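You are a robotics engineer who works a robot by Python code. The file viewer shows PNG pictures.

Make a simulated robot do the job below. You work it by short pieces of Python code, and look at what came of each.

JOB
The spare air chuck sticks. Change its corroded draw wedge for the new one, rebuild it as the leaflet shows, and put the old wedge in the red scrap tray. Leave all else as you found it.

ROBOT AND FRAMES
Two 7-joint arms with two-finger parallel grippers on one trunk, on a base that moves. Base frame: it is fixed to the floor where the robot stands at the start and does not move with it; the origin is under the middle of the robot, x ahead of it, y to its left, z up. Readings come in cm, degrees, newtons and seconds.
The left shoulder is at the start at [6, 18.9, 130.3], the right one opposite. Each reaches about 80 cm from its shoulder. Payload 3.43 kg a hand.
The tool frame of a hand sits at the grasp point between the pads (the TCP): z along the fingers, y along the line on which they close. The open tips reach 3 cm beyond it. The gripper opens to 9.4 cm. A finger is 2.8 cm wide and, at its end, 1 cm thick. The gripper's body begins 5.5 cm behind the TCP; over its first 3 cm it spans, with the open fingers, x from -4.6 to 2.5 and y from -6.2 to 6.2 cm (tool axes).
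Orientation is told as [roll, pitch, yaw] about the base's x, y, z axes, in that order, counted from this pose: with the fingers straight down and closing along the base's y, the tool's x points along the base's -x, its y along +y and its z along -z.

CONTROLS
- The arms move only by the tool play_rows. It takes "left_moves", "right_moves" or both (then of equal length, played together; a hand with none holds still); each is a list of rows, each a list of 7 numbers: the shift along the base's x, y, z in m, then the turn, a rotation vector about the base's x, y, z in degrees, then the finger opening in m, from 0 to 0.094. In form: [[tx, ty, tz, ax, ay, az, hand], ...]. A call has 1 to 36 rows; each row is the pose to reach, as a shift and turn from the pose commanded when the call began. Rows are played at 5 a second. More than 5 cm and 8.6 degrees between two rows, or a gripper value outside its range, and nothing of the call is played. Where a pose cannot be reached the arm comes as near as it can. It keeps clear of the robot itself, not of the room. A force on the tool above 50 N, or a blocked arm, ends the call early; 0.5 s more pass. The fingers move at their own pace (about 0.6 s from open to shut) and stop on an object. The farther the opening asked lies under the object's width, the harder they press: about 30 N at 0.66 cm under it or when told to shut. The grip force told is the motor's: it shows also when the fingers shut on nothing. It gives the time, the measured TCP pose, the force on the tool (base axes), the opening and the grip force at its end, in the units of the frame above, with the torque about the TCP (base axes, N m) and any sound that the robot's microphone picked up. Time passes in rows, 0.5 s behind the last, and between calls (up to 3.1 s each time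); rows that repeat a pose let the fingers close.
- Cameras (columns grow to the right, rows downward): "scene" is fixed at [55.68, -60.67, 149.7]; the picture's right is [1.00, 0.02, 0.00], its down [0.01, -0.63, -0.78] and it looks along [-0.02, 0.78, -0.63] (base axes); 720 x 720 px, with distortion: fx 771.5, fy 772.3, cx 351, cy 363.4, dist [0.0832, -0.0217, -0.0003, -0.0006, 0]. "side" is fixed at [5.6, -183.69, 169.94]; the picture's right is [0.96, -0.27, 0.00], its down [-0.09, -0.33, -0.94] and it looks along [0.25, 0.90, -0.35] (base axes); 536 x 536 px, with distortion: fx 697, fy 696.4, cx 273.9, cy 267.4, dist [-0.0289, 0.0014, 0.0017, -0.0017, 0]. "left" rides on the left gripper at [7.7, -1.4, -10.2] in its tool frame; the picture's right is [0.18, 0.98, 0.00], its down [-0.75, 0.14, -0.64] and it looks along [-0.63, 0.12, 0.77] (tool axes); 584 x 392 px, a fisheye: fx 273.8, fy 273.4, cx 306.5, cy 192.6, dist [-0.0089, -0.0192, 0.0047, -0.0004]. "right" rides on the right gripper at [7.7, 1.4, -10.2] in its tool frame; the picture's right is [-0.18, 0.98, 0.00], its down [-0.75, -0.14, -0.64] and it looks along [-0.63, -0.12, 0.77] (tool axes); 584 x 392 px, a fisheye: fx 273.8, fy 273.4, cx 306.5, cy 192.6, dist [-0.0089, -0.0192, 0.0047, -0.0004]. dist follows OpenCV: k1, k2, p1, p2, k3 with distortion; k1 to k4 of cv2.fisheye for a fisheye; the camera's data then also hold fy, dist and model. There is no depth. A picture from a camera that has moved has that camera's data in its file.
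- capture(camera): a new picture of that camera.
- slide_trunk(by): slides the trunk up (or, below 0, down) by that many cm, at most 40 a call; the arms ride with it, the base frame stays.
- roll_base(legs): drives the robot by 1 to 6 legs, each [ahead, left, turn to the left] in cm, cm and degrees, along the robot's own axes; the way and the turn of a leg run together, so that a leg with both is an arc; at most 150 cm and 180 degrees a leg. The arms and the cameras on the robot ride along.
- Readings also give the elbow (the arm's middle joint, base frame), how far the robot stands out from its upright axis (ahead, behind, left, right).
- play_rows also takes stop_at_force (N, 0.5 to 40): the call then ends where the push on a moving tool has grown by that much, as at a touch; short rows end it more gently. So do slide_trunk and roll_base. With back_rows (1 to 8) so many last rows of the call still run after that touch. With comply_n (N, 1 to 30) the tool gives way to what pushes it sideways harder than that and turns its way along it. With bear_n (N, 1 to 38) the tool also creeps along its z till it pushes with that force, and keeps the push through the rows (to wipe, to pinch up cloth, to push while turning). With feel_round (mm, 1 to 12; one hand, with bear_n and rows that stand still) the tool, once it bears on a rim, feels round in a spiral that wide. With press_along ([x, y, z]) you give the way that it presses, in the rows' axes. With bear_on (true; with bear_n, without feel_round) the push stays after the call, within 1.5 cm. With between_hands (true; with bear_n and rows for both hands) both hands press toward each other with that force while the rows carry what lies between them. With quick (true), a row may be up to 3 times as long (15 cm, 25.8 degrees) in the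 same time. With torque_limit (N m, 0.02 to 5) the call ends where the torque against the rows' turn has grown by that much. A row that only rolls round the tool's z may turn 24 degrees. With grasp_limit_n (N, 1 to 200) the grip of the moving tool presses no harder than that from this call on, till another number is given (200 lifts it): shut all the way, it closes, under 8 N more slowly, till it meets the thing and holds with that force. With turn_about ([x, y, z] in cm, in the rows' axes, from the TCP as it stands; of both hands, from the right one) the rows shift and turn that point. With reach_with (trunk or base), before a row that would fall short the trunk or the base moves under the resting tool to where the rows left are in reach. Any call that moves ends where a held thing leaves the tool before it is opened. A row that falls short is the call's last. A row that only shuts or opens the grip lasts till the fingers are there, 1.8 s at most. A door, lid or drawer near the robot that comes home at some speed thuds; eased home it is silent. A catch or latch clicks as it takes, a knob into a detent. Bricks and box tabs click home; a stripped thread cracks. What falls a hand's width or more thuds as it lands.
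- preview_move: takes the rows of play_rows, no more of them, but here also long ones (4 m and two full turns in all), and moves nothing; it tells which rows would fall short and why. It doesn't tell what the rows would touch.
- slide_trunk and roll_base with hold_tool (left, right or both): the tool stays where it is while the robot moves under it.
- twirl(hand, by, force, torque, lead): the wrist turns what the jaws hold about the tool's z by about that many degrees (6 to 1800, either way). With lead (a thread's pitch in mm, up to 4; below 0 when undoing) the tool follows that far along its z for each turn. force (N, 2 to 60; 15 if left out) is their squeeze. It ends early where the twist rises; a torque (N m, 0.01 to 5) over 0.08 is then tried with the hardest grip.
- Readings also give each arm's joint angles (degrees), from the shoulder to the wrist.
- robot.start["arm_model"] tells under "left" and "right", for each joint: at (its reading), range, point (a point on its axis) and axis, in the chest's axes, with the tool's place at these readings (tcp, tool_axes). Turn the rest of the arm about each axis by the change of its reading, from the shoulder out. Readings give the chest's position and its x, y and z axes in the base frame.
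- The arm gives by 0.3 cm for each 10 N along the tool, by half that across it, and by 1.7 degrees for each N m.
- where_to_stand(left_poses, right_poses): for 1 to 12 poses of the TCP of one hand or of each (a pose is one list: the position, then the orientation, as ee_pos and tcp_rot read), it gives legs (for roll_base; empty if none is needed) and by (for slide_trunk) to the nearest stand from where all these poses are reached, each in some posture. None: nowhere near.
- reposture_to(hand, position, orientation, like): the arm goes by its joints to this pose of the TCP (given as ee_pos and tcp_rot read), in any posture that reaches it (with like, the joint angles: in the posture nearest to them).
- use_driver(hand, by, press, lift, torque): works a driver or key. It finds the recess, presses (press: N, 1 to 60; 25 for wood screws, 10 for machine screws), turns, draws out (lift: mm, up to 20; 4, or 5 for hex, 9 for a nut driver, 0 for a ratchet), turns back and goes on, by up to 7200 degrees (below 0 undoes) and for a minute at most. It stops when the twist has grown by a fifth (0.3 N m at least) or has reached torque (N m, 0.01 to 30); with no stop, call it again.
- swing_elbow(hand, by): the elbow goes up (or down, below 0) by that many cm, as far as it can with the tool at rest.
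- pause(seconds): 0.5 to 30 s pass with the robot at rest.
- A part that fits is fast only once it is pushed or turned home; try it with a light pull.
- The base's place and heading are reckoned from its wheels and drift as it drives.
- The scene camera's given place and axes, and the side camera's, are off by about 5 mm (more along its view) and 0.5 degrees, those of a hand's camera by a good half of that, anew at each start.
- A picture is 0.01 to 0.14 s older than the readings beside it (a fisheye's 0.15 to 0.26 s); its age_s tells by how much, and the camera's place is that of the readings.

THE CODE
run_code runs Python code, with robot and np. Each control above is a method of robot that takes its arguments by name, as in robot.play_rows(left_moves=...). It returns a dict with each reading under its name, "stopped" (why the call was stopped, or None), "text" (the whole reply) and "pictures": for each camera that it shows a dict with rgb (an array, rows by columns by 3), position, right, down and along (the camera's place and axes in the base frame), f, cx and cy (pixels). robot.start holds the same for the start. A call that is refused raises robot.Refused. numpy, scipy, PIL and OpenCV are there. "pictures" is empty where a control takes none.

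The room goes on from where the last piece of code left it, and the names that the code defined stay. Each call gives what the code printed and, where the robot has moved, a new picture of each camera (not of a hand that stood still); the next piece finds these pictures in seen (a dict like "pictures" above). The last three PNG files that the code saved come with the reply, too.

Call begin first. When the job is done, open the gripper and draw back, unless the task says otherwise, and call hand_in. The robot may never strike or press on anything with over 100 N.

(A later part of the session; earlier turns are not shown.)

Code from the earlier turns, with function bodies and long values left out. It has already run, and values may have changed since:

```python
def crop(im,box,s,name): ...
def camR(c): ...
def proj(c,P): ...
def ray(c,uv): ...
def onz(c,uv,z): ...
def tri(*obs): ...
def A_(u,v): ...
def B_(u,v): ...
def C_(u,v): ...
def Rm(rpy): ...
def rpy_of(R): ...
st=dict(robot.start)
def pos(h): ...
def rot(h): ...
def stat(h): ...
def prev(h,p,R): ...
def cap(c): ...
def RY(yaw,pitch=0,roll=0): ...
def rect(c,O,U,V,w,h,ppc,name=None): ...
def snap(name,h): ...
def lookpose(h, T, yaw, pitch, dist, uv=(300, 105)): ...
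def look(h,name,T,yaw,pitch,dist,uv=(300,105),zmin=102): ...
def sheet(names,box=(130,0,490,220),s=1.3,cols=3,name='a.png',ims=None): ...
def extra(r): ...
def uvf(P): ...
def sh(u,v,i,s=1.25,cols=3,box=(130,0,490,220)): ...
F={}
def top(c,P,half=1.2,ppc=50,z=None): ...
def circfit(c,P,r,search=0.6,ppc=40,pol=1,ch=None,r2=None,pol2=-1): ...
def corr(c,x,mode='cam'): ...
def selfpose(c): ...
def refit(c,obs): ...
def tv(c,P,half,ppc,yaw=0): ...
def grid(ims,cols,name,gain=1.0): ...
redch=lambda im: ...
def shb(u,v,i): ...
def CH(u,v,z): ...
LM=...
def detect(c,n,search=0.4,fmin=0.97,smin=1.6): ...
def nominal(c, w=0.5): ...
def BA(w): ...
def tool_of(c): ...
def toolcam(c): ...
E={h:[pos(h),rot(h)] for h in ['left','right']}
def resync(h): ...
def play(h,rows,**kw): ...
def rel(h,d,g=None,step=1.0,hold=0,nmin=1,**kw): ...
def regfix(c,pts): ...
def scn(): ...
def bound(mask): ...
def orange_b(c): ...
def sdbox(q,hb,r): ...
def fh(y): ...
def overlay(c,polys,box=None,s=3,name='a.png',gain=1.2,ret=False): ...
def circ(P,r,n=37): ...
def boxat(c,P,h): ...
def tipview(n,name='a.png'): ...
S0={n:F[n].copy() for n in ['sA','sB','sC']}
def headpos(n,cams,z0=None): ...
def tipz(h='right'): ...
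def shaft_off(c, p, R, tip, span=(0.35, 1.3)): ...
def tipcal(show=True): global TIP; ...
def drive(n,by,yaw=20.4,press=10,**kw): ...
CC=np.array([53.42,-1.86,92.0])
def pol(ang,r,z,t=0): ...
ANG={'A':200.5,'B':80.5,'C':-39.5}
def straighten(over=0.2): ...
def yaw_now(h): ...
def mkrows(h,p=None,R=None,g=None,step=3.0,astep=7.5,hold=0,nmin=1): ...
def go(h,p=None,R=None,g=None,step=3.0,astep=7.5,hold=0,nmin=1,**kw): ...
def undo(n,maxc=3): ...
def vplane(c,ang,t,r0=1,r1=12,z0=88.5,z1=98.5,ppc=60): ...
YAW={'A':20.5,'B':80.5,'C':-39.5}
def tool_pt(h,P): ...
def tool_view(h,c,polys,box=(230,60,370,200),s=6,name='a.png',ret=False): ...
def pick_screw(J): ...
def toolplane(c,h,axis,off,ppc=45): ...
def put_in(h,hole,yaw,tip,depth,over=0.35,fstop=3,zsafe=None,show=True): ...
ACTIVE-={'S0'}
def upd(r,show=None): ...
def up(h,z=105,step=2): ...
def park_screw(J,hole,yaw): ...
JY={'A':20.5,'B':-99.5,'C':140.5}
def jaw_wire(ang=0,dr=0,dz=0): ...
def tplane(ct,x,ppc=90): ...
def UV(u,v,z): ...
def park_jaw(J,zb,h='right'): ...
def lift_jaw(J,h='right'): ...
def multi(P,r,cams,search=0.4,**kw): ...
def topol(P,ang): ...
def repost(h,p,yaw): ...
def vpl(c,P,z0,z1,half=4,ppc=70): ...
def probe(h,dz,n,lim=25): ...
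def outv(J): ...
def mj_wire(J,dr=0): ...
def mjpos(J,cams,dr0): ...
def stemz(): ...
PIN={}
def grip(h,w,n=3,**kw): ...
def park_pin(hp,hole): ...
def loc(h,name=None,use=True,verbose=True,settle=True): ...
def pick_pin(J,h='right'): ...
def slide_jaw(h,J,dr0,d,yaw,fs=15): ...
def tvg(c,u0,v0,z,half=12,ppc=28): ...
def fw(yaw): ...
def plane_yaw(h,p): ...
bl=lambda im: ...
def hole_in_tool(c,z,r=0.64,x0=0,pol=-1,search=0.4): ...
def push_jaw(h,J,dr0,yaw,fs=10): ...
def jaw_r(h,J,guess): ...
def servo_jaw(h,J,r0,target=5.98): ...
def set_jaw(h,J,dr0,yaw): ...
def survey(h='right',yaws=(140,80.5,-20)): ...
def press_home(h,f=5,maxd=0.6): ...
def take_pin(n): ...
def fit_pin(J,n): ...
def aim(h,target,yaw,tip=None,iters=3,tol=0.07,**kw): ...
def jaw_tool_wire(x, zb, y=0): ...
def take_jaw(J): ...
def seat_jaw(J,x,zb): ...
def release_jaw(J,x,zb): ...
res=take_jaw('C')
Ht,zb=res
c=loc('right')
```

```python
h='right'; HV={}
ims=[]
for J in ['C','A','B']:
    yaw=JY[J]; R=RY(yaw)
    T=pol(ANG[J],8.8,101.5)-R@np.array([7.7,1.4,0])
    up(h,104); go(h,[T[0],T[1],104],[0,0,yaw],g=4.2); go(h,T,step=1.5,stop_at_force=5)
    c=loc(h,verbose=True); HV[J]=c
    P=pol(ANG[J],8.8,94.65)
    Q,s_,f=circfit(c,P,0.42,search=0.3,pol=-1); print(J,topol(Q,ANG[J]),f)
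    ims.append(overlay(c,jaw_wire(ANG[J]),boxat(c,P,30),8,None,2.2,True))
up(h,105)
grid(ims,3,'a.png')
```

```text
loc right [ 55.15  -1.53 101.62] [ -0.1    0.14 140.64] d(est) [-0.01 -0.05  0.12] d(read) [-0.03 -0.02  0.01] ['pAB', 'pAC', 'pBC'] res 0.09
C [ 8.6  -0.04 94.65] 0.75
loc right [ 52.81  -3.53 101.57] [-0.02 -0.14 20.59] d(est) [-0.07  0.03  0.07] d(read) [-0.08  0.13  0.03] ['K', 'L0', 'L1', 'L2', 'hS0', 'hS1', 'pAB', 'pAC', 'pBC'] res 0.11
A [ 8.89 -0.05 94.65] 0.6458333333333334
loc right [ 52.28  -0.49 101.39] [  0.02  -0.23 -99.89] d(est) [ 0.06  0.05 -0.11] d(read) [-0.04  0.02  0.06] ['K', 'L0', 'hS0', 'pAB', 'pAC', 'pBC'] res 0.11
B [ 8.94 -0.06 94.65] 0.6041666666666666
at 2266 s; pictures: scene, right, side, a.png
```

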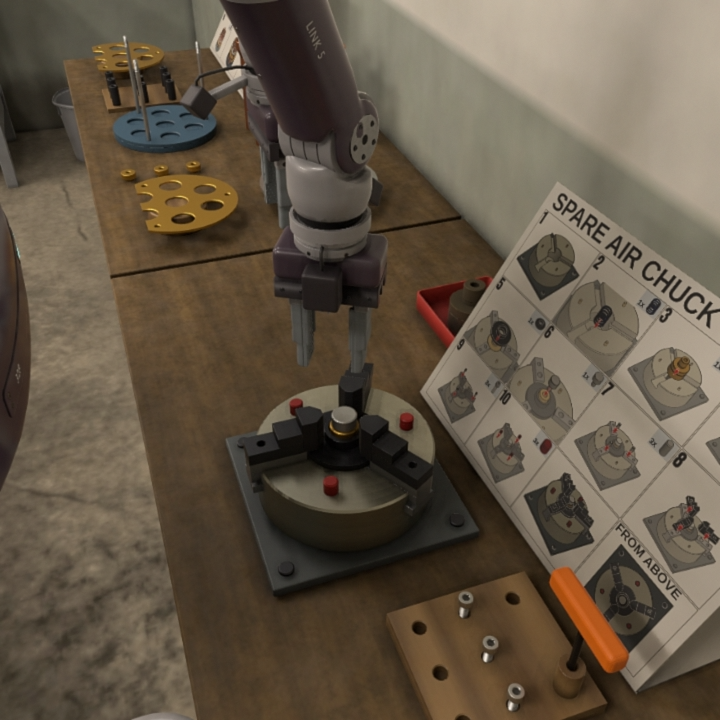

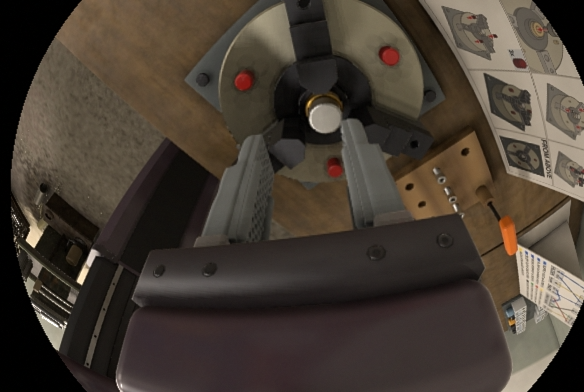

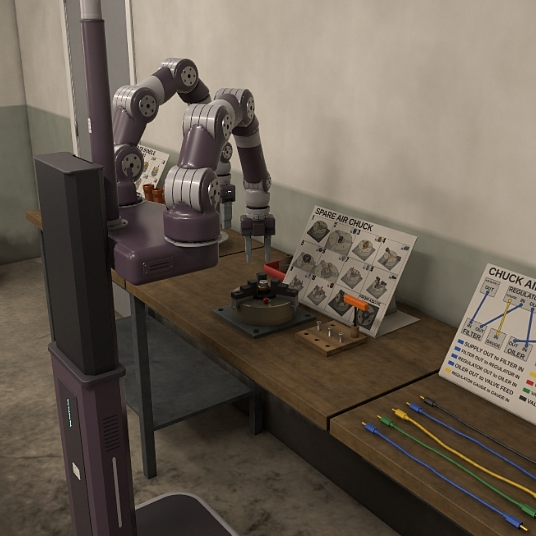

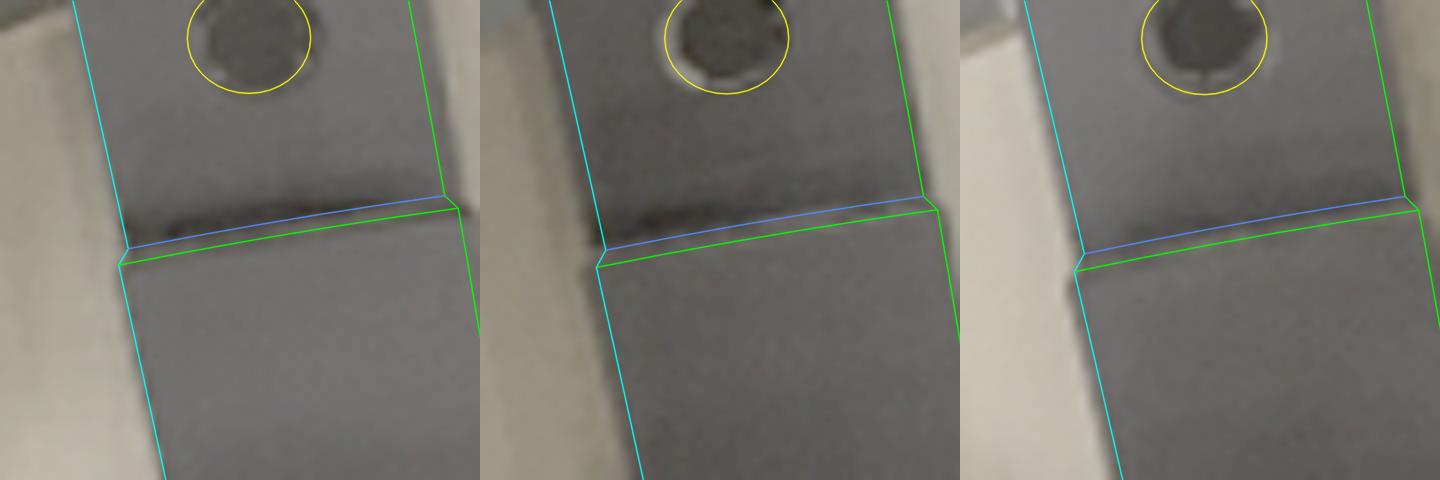

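```python
HOLE={'A':pol(ANG['A'],8.82,94.65,0.02),'B':pol(ANG['B'],8.79,94.65,0.02),'C':pol(ANG['C'],8.79,94.65,-0.03)}
print(HOLE, YAW)
def take_screw(n,yaw):
    h='right'; P=F[n].copy(); tip=np.array([0.47,0,2.15]); T=P-RY(yaw)@tip
    up(h,106); go(h,[T[0],T[1],106],[0,0,yaw],g=2.8)
    go(h,T+[0,0,6],step=2,stop_at_force=5); c=loc(h,verbose=False)
    Q,s_,f=circfit(c,P,0.64,search=0.4,r2=0.28); print('head seen',Q-P,f)
    ACTIVE.discard(n)
    c=aim(h,P+[0,0,1.5],yaw,tip,step=1.5,stop_at_force=5)
    Q,s_,f=circfit(c,P,0.64,search=0.4,r2=0.28); print('head seen',Q-P,f)
    r=rel(h,[0,0,P[2]-(E[h][0]+E[h][1]@tip)[2]],step=0.5,stop_at_force=4)
    if r['stopped']: stat(h); return None
    grip(h,0); stat(h); c=loc(h)
    hp=(P-c['p'])@c['Rt']; print('head in tool (from table)',hp)
    r=rel(h,[0,0,1.0],step=0.2,stop_at_force=6)
    if r['stopped']: stat(h); return None
    rel(h,[0,0,2.5],step=0.5,stop_at_force=6); up(h,106); c=loc(h,verbose=False)
    tc=toolcam(c)
    return hp,c
hp,c=take_screw('hS0',20.4)
tool_view('right',c,[circ(hp,0.65),circ(hp+[0,0,3.06],0.4)],(260,80,360,200),8,'a.png')
```

```text
{'A': array([45.17, -4.97, 94.65]), 'B': array([54.85,  6.81, 94.65]), 'C': array([60.18, -7.47, 94.65])} {'A': 200.5, 'B': 80.5, 'C': -39.5}
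head seen [ 0.02 -0.02  0.  ] 1.0
  aim err [-0.01  0.05  0.03] tilt [ 0.16  0.2  20.62] n 6 it 1
head seen [ 0.01 -0.02  0.  ] 1.0
right p [ 65.57 -18.16  91.05] r [0.2, 0.2, 20.1] F [0.5, 0.1, 0.8] M [0.02, -0.02, -0.02] w 1.21 gf 29.5 t 2281.6
loc right [ 65.34 -18.15  91.12] [ 0.15  0.31 20.12] d(est) [0.04 0.02 0.03] d(read) [-0.23  0.01  0.07] ['L0', 'L1', 'L2', 'hS1', 'hS2'] res 0.20
head in tool (from table) [0.49 0.04 2.18]
at 2287 s; pictures: scene, right, side, a.png
```

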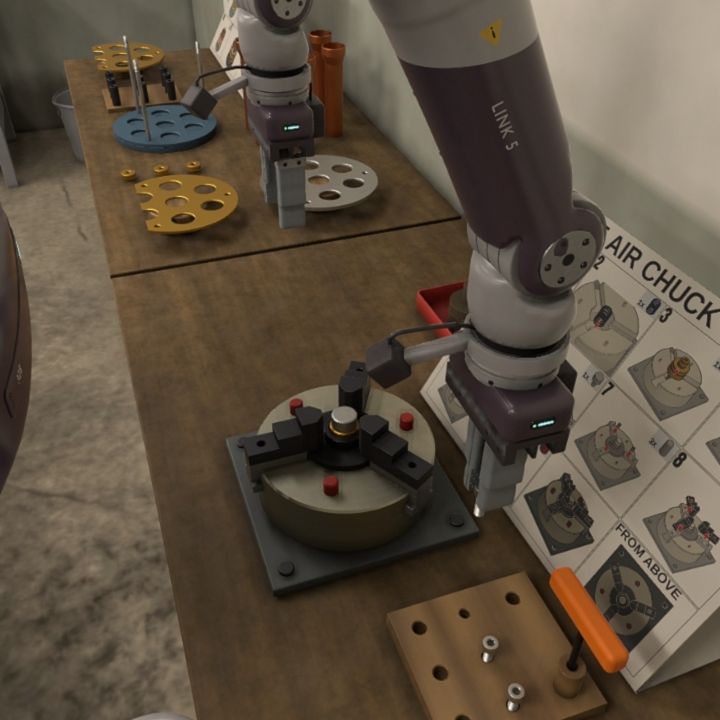

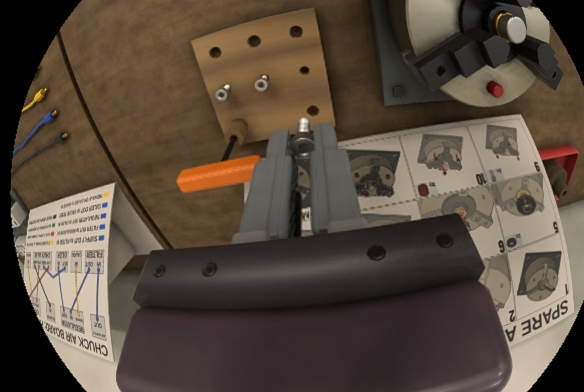

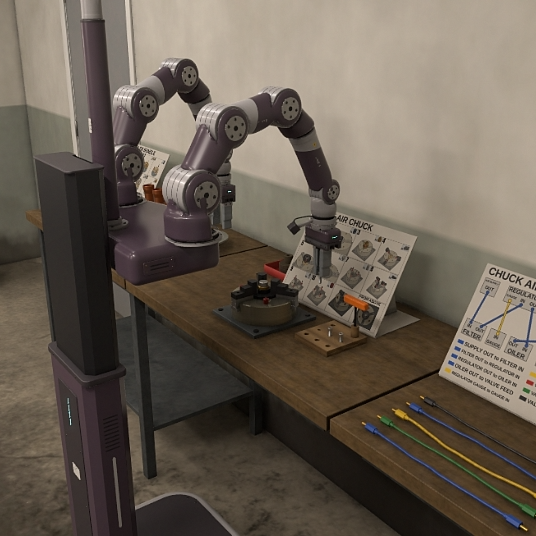

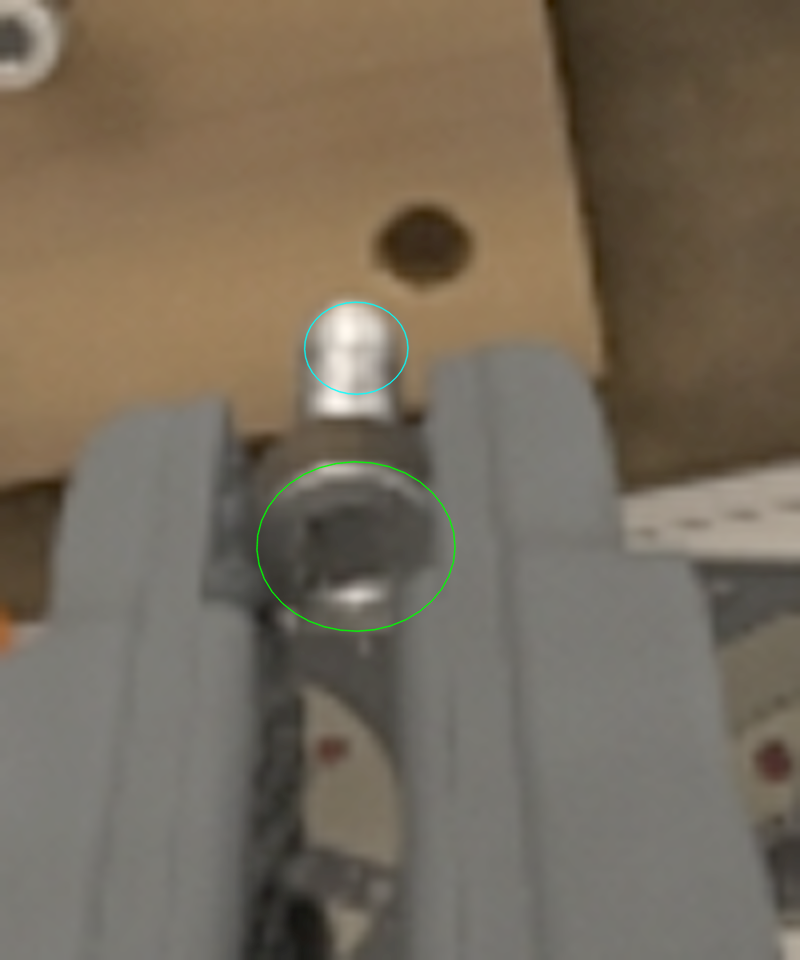

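```python
ACTIVE.add('S0'); print('S0' in LM, LM.get('S0'))
h='right'; tipS=np.array([0.49,0.0,5.24])
go(h,[HOLE['A'][0],HOLE['A'][1],106],[0,0,20.4])
go(h,None,[0,0,110]); go(h,None,[0,0,200.5])
d=put_in(h,HOLE['A'],200.5,tipS,1.6,over=0.35,fstop=4,zsafe=105)
c=loc(h); print('head top z',(c['p']+c['Rt']@[0.49,0,2.18]))
s=scn(); overlay(s,[circ(HOLE['A'],0.45)],boxat(s,HOLE['A'],50),8,'b.png',1.4)
```

```text
True (0.46, -1, None, None)
  aim err [ 0.02 -0.01 -0.06] tilt [  -0.07   -0.5  -159.22] n 2 it 6
  STOP: stopped in row 14 (right hand): 
  depth 1.63 [-3.2, 2.2, -0.5] [0.02, 0.05, -0.01]
loc right [44.76 -5.19 98.25] [  -0.2    -0.45 -159.14] d(est) [ 0.   -0.01 -0.02] d(read) [-0.06  0.08  0.09] ['pAB', 'pAC'] res 0.11
head top z [45.2  -5.02 96.06]
at 2310 s; pictures: scene, right, side, a.png, b.png
```

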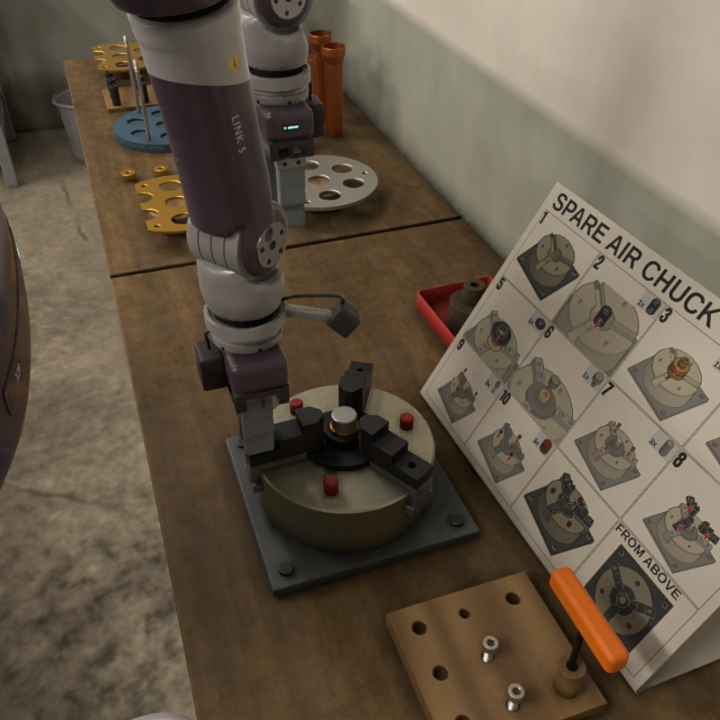

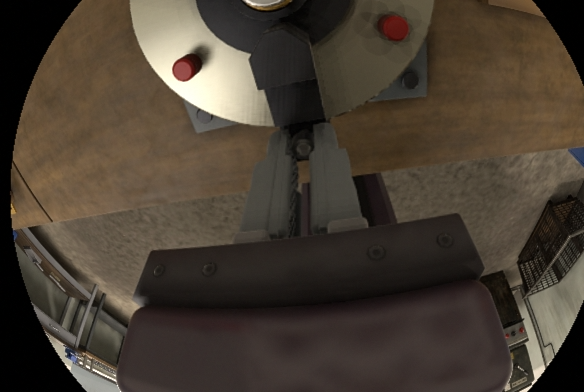

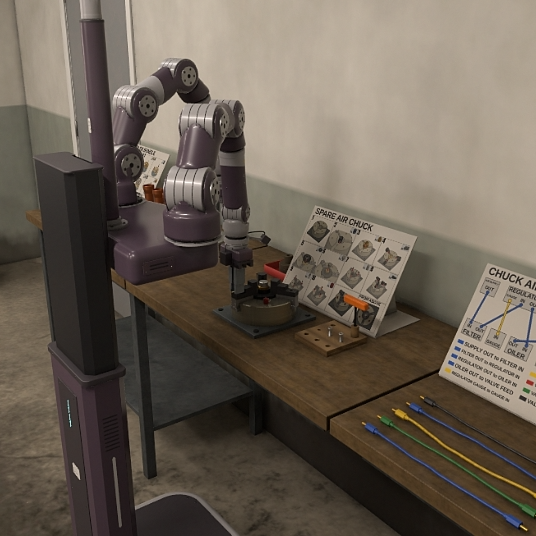

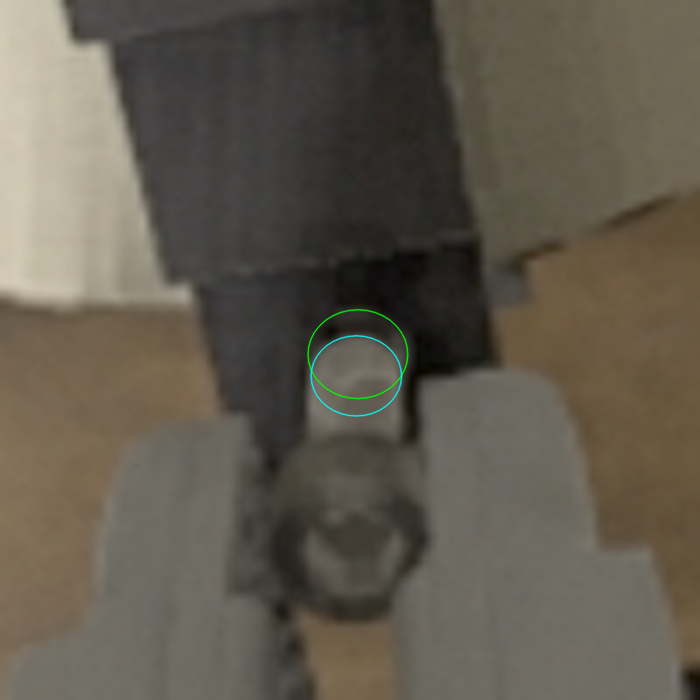

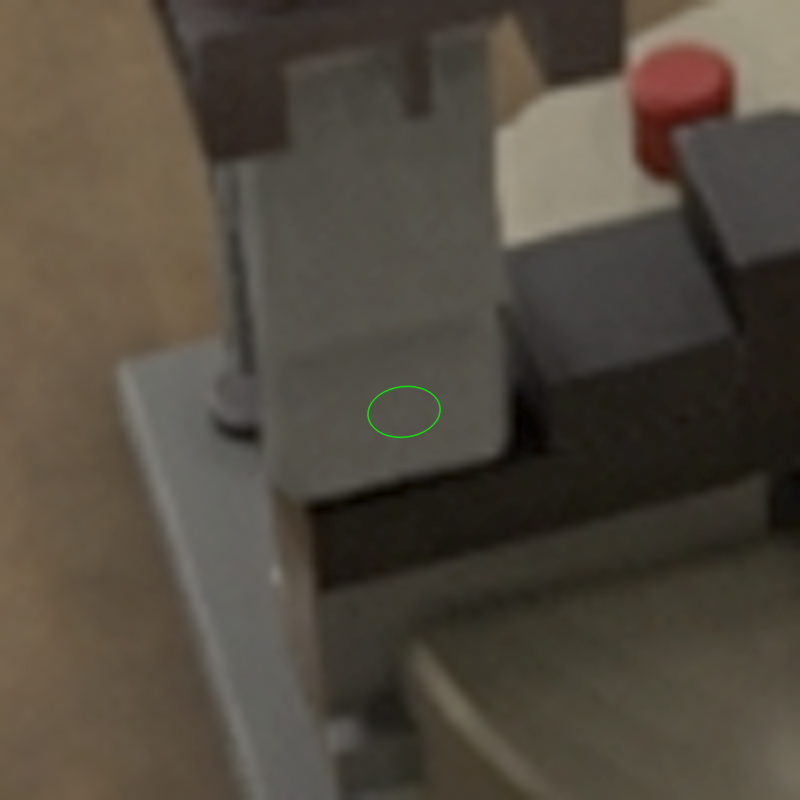

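```python
grip(h,2.8); resync(h); rel(h,[0,0,4],step=1); c=loc(h)
overlay(c,[circ(HOLE['A']+[0,0,1.45],0.65)],boxat(c,HOLE['A'],50),7,'b.png',1.4)
up(h,106); go(h,None,[0,0,110]); go(h,None,[0,0,20]); go(h,[CC[0]+2,CC[1]-8,106],[0,0,-60]); go(h,[F['hS1'][0]-2,F['hS1'][1]-1,106],[0,0,-110])
print(st['right_joints'] if 'right_joints' in st else [k for k in st])
res=take_screw('hS1',-146)
if res:
    hp,c=res
    tool_view('right',c,[circ(hp,0.65),circ(hp+[0,0,3.06],0.4)],(260,80,360,200),8,'a.png')
```

```text
loc right [ 44.83  -5.28 102.34] [  -0.17   -0.54 -159.13] d(est) [-0.07  0.03 -0.01] d(read) [0.08 0.02 0.11] ['pAB', 'pAC'] res 0.07
['stopped', 'text', 'clock', 'left_ee_pos', 'left_tcp_rot', 'left_force', 'left_moment', 'left_grip_width', 'left_grip_force', 'left_joint angles', 'left_elbow', 'right_ee_pos', 'right_tcp_rot', 'right_force', 'right_moment', 'right_grip_width', 'right_grip_force', 'right_joint angles', 'right_elbow', 'trunk travel left (down, up)', 'robot x, y, heading', 'stands out', 'chest position', 'chest axes', 'pictures', 'arm_model', "right joints allow a turn about the tool's z of", "left joints allow a turn about the tool's z of", 'left_mean force', 'right_mean force', 'right hand out of reach, approached as far as the arm can', 'left hand out of reach, approached as far as the arm can', 'turned', 'stopped in row 6 (right hand)', 'stopped in row 13 (right hand)', 'stopped in row 9 (right hand)', 'stopped in row 4 (right hand)', 'stopped in row 10 (right hand)', 'stopped in row 11 (right hand)', 'stopped in row 13 (left hand)', 'stopped in row 5 (right hand)', 'the right tool went since the first touch', 'stopped in row 3 (right hand)', 'stopped in row 12 (right hand)', 'stopped in row 14 (left hand)', 'stopped in row 12 (left hand)', 'stopped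 in row 11 (left hand)', 'stopped in row 6 (left hand)', 'stopped in row 17 (right hand)', 'stopped in row 14 (right hand)']
head seen [-0.01 -0.01  0.  ] 1.0
  aim err [-0.04 -0.    0.05] tilt [   0.11    0.33 -145.98] n 3 it 0
head seen [-0.06 -0.03  0.  ] 1.0
right p [ 66.14 -22.99  91.13] r [0.2, 0.2, -146.0] F [0.9, -0.3, -0.6] M [-0.01, -0.03, 0.02] w 1.16 gf 29.5 t 2336.3
loc right [ 66.03 -22.99  91.12] [   0.12    0.27 -145.97] d(est) [-0.13 -0.08  0.05] d(read) [-0.11  0.   -0.01] ['K', 'L0', 'S0'] res 0.13
head in tool (from table) [ 0.59 -0.01  2.2 ]
at 2342 s; pictures: scene, right, side, b.png, a.png
```

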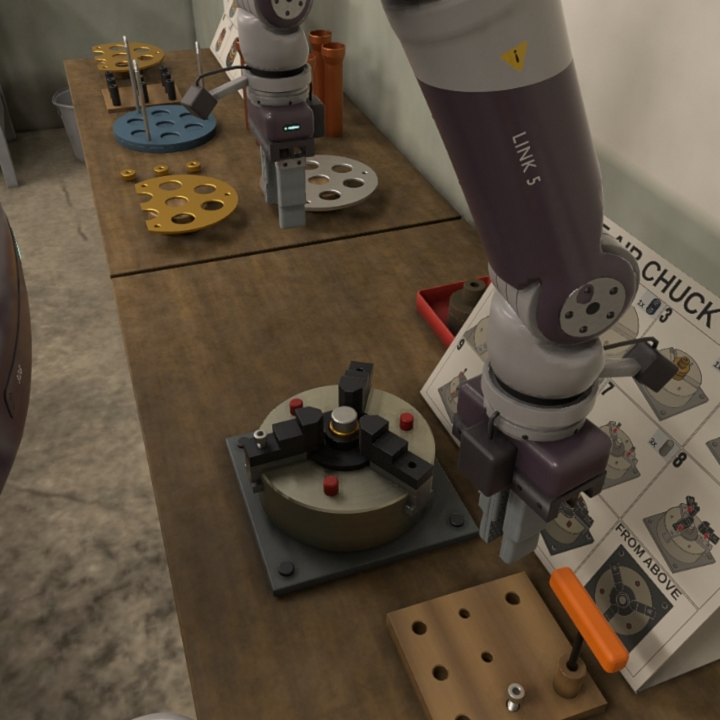

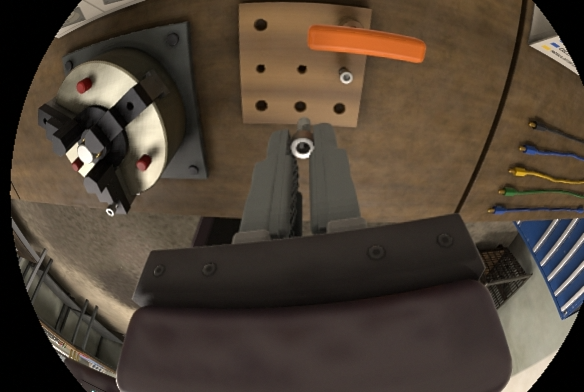

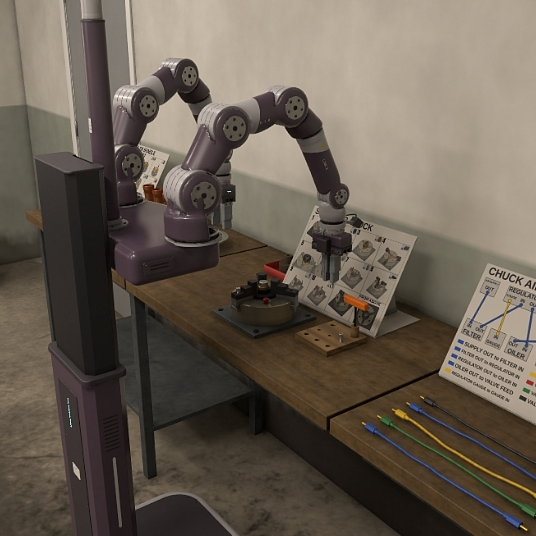

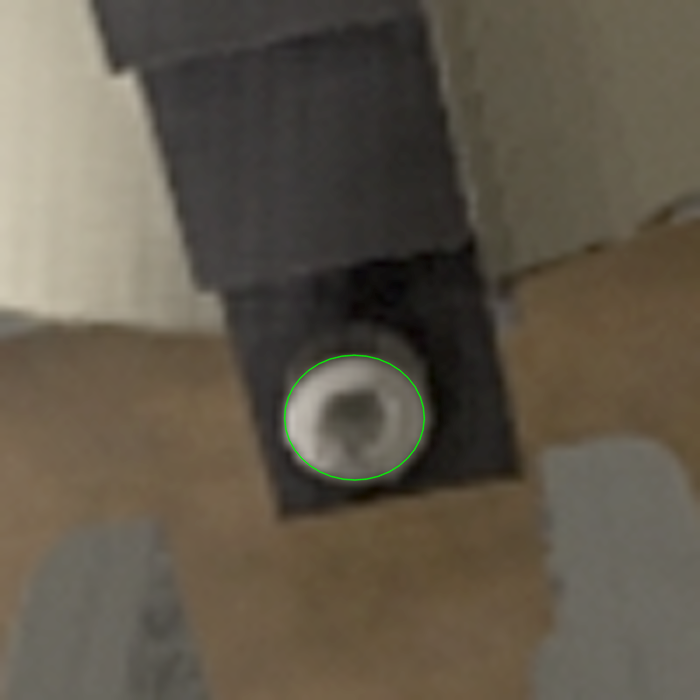

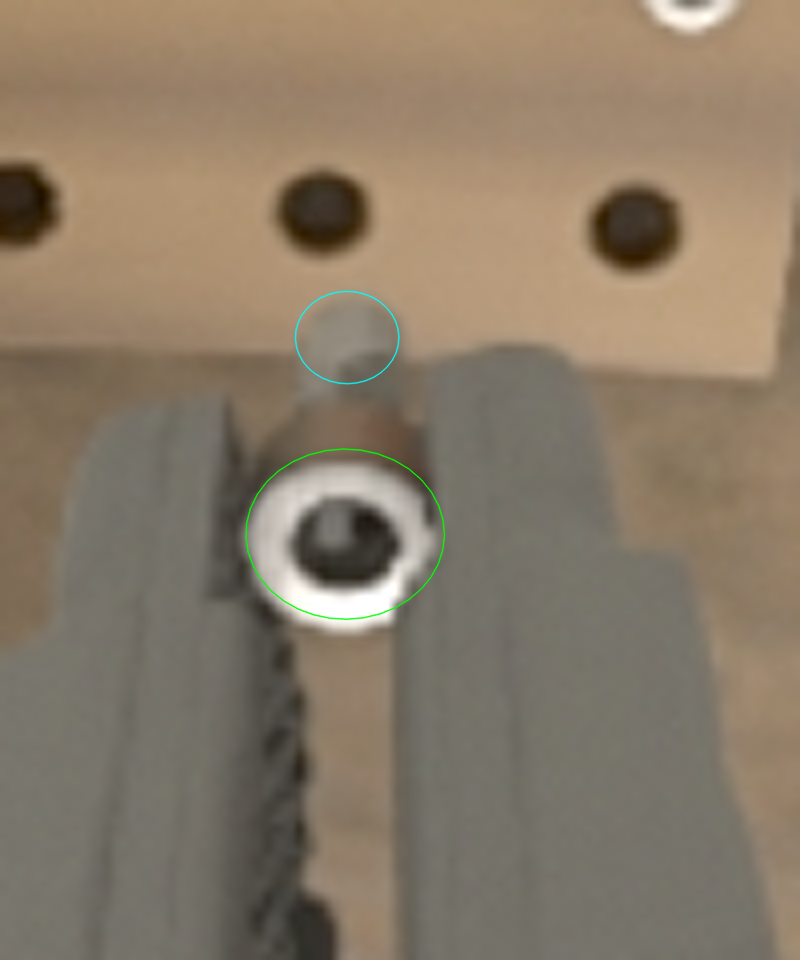

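```python
ACTIVE.add('S1')
tipS=np.array([0.50,0.0,5.25])
go(h,[F['hS1'][0]-2,F['hS1'][1]-1,106],[0,0,-110]); go(h,[CC[0]+2,CC[1]-8,106],[0,0,-60]); go(h,[CC[0],CC[1],106],[0,0,20])
d=put_in(h,HOLE['B'],80.5,tipS,1.6,over=0.35,fstop=4,zsafe=106)
c=loc(h); print('head top z',(c['p']+c['Rt']@[0.5,0,2.19]))
s=scn(); overlay(s,[circ(HOLE['B'],0.45)],boxat(s,HOLE['B'],50),8,'b.png',1.4)
```

```text
aim err [ 0.04 -0.01  0.08] tilt [ 0.18  0.3  80.45] n 2 it 1
  STOP: stopped in row 14 (right hand): 
  depth 1.70 [1.9, -0.2, -2.3] [-0.01, -0.07, 0.06]
loc right [54.95  7.43 98.2 ] [ 0.08  0.26 80.5 ] d(est) [-0.  0.  0.] d(read) [-0.07  0.05  0.18] ['pAB', 'pBC'] res 0.07
head top z [54.86  6.92 96.02]
at 2360 s; pictures: scene, right, side, a.png, b.png
```

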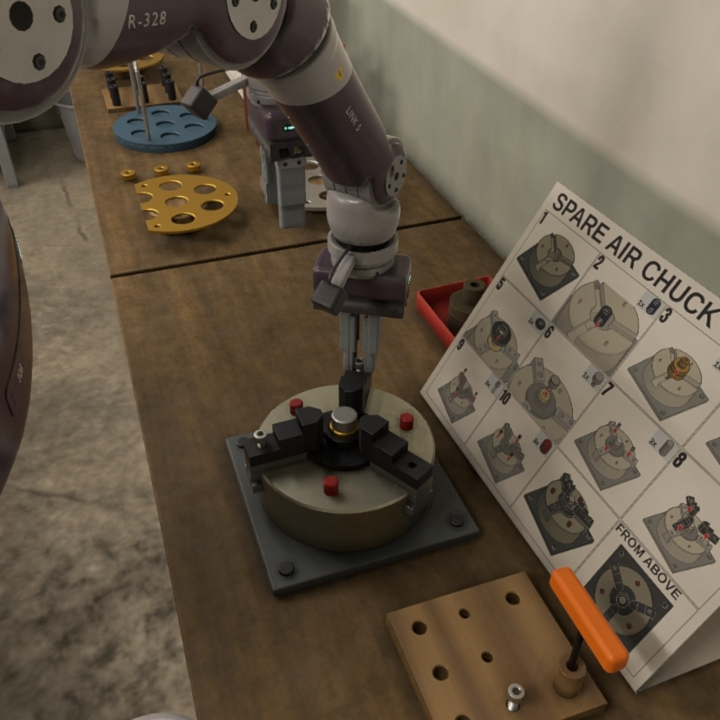

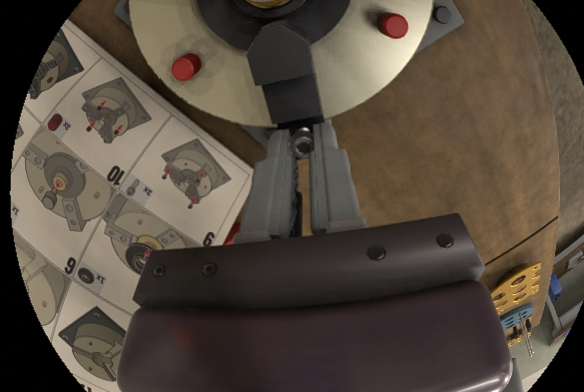

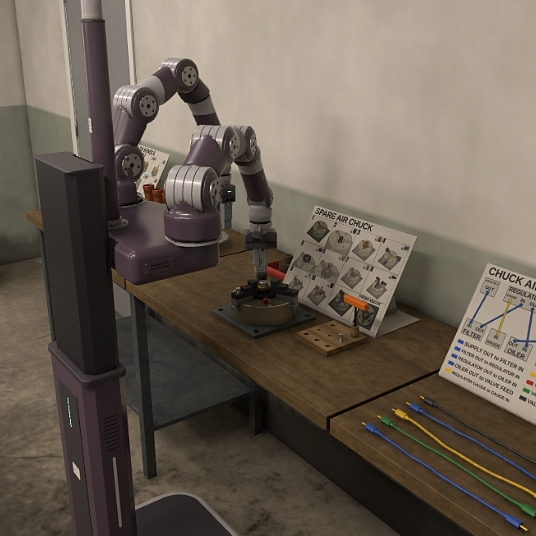

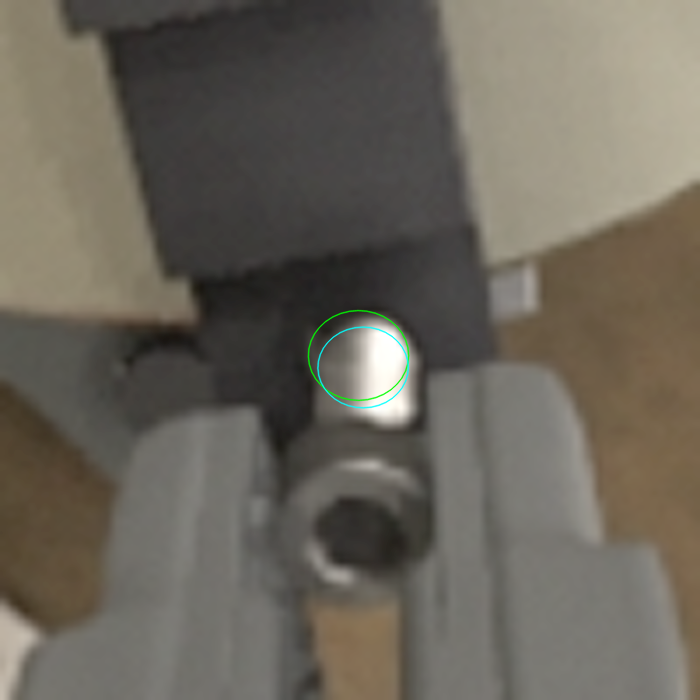

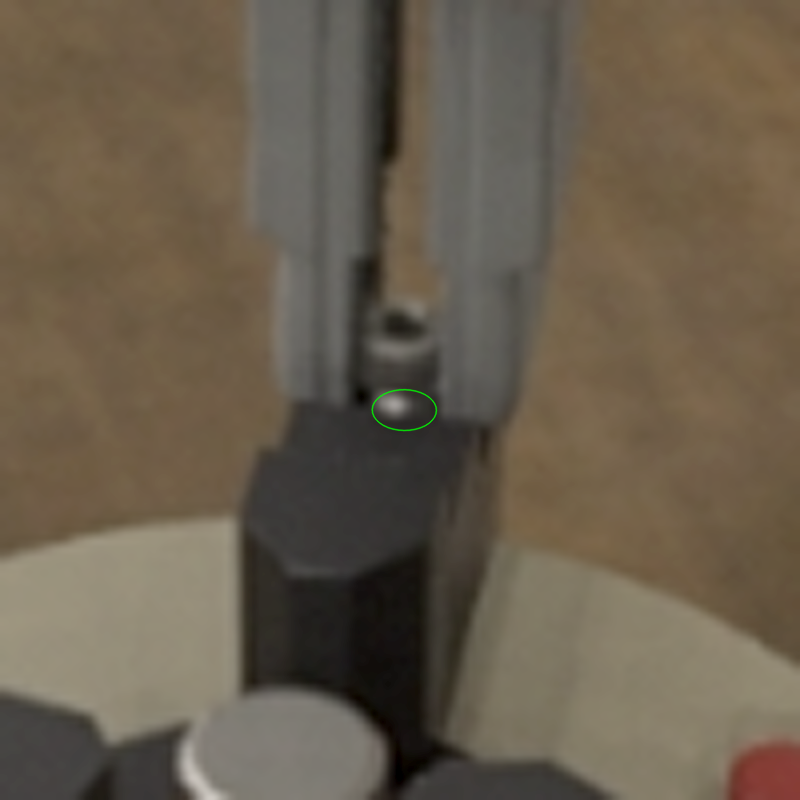

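```python
grip(h,2.8); resync(h); rel(h,[0,0,4],step=1); c=loc(h)
overlay(c,[circ(HOLE['B']+[0,0,1.45],0.65)],boxat(c,HOLE['B'],50),7,'b.png',1.4)
up(h,106); go(h,[CC[0],CC[1],106],[0,0,20]); go(h,[CC[0]+2,CC[1]-8,106],[0,0,-60]); go(h,[F['hS2'][0]-2,F['hS2'][1]-1,106],[0,0,-110])
res=take_screw('hS2',-152)
if res:
    hp,c=res
    tool_view('right',c,[circ([0.5,0,2.19],0.65),circ([0.5,0,5.25],0.4)],(260,80,360,200),8,'a.png')
print(st['right_joint angles'])
```

```text
loc right [ 54.96   7.38 102.25] [ 0.1   0.41 80.48] d(est) [ 0.05 -0.05  0.01] d(read) [0.05 0.03 0.16] ['pAB', 'pBC'] res 0.07
head seen [-0.03 -0.    0.  ] 1.0
  aim err [ 0.02 -0.06 -0.17] tilt [   0.12   -0.06 -152.11] n 3 it 2
head seen [0.41 0.38 0.  ] 0.0625
right p [ 67.79 -27.01  90.9 ] r [0.1, -0.1, -152.2] F [-0.5, 0.4, 0.2] M [0.02, -0.02, 0.0] w 1.25 gf 30.0 t 2385.3
loc right [ 67.59 -27.02  91.  ] [   0.04   -0.08 -152.14] d(est) [-0.03 -0.02 -0.05] d(read) [-0.2  -0.01  0.1 ] ['K'] res 0.05
head in tool (from table) [0.49 0.06 2.1 ]
[10.0, 31.7, 35.3, 86.4, -0.2, 26.5, 163.4]
at 2391 s; pictures: scene, right, side, b.png, a.png
```

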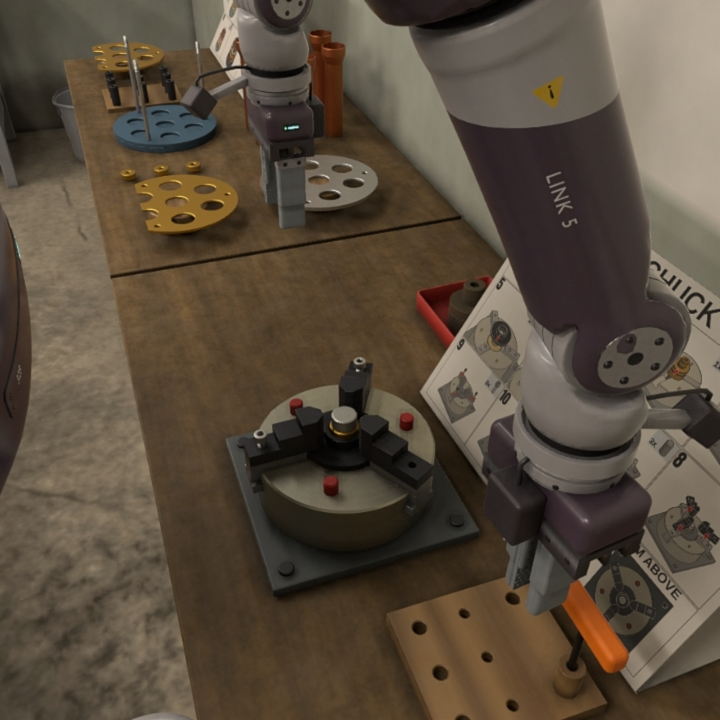

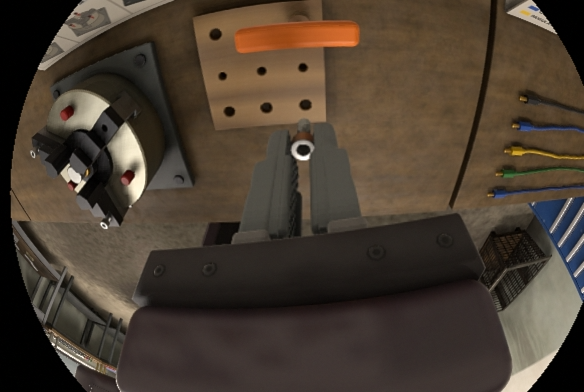

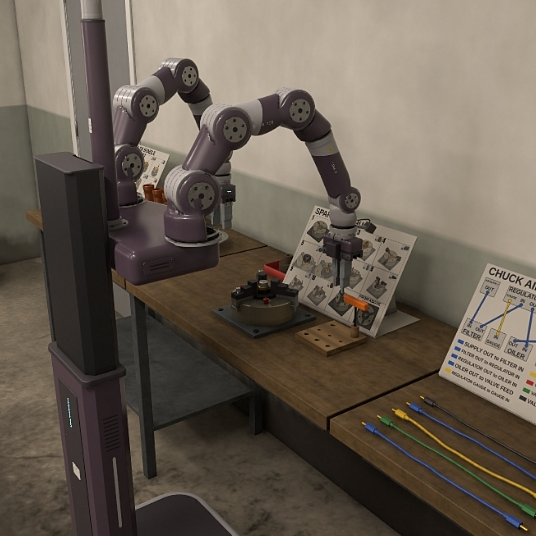

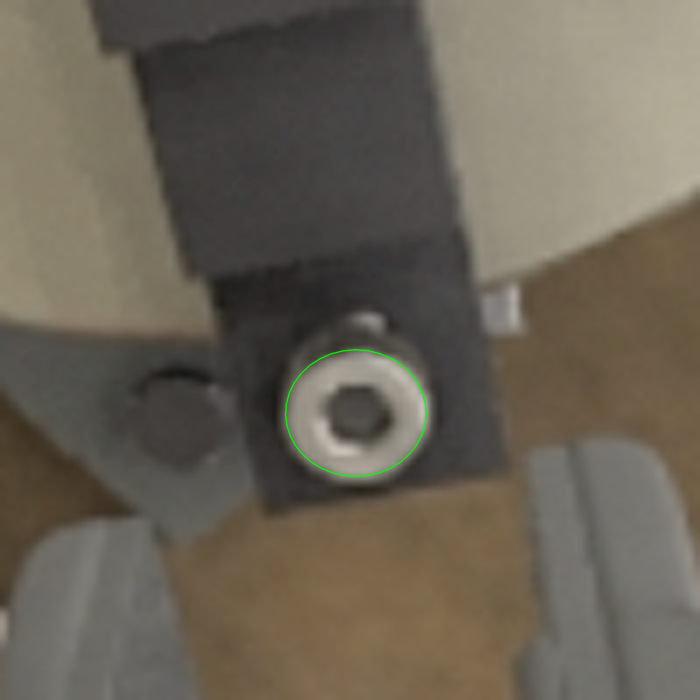

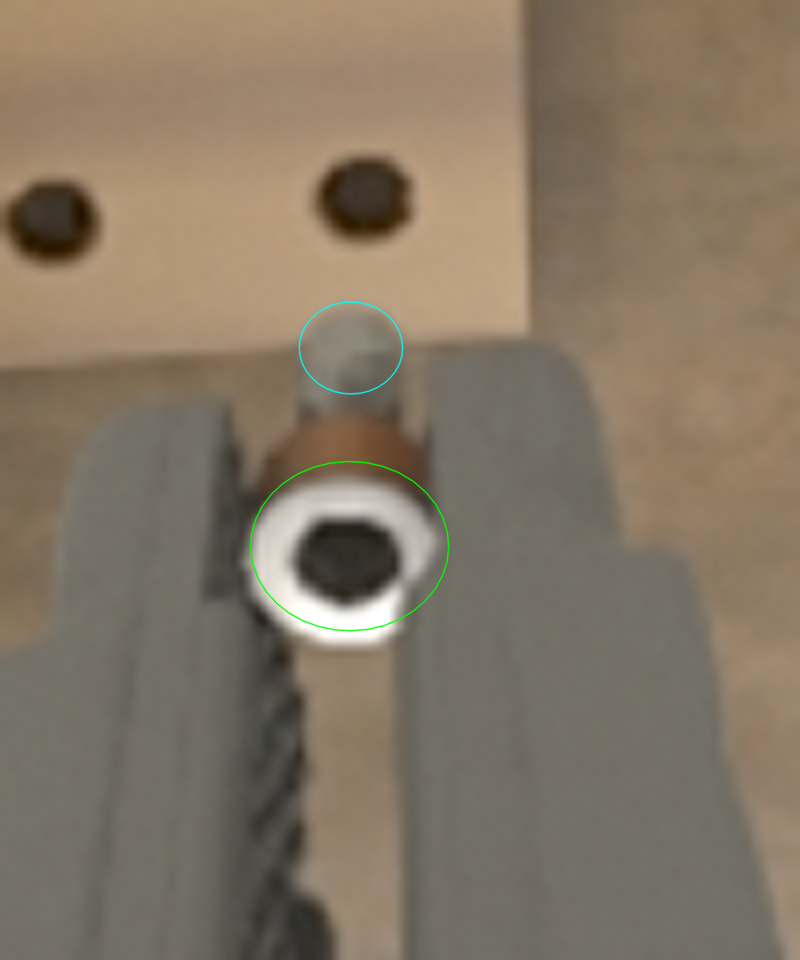

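```python
ACTIVE.add('S2')
tipS=np.array([0.45,0.0,5.15])
go(h,[F['hS2'][0]-2,F['hS2'][1]-1,106],[0,0,-110]); go(h,[CC[0]+5,CC[1]-8,106],[0,0,-60])
d=put_in(h,HOLE['C'],-39.5,tipS,1.6,over=0.35,fstop=4,zsafe=106)
c=loc(h); print('head top z',(c['p']+c['Rt']@[0.45,0,2.09]))
s=scn(); overlay(s,[circ(HOLE['C'],0.45)],boxat(s,HOLE['C'],50),8,'b.png',1.4)
```

```text
aim err [ 0.   -0.04  0.01] tilt [ -0.29   0.27 -39.65] n 5 it 1
  depth 1.68 [1.5, -0.5, -1.5] [-0.03, -0.04, -0.02]
loc right [60.53 -7.72 98.12] [ -0.23   0.19 -39.66] d(est) [-0.  0.  0.] d(read) [-0.02  0.19  0.05] ['L0', 'L1', 'L2', 'pAC', 'pBC'] res 0.15
head top z [60.17 -7.44 96.03]
at 2404 s; pictures: scene, right, side, a.png, b.png
```

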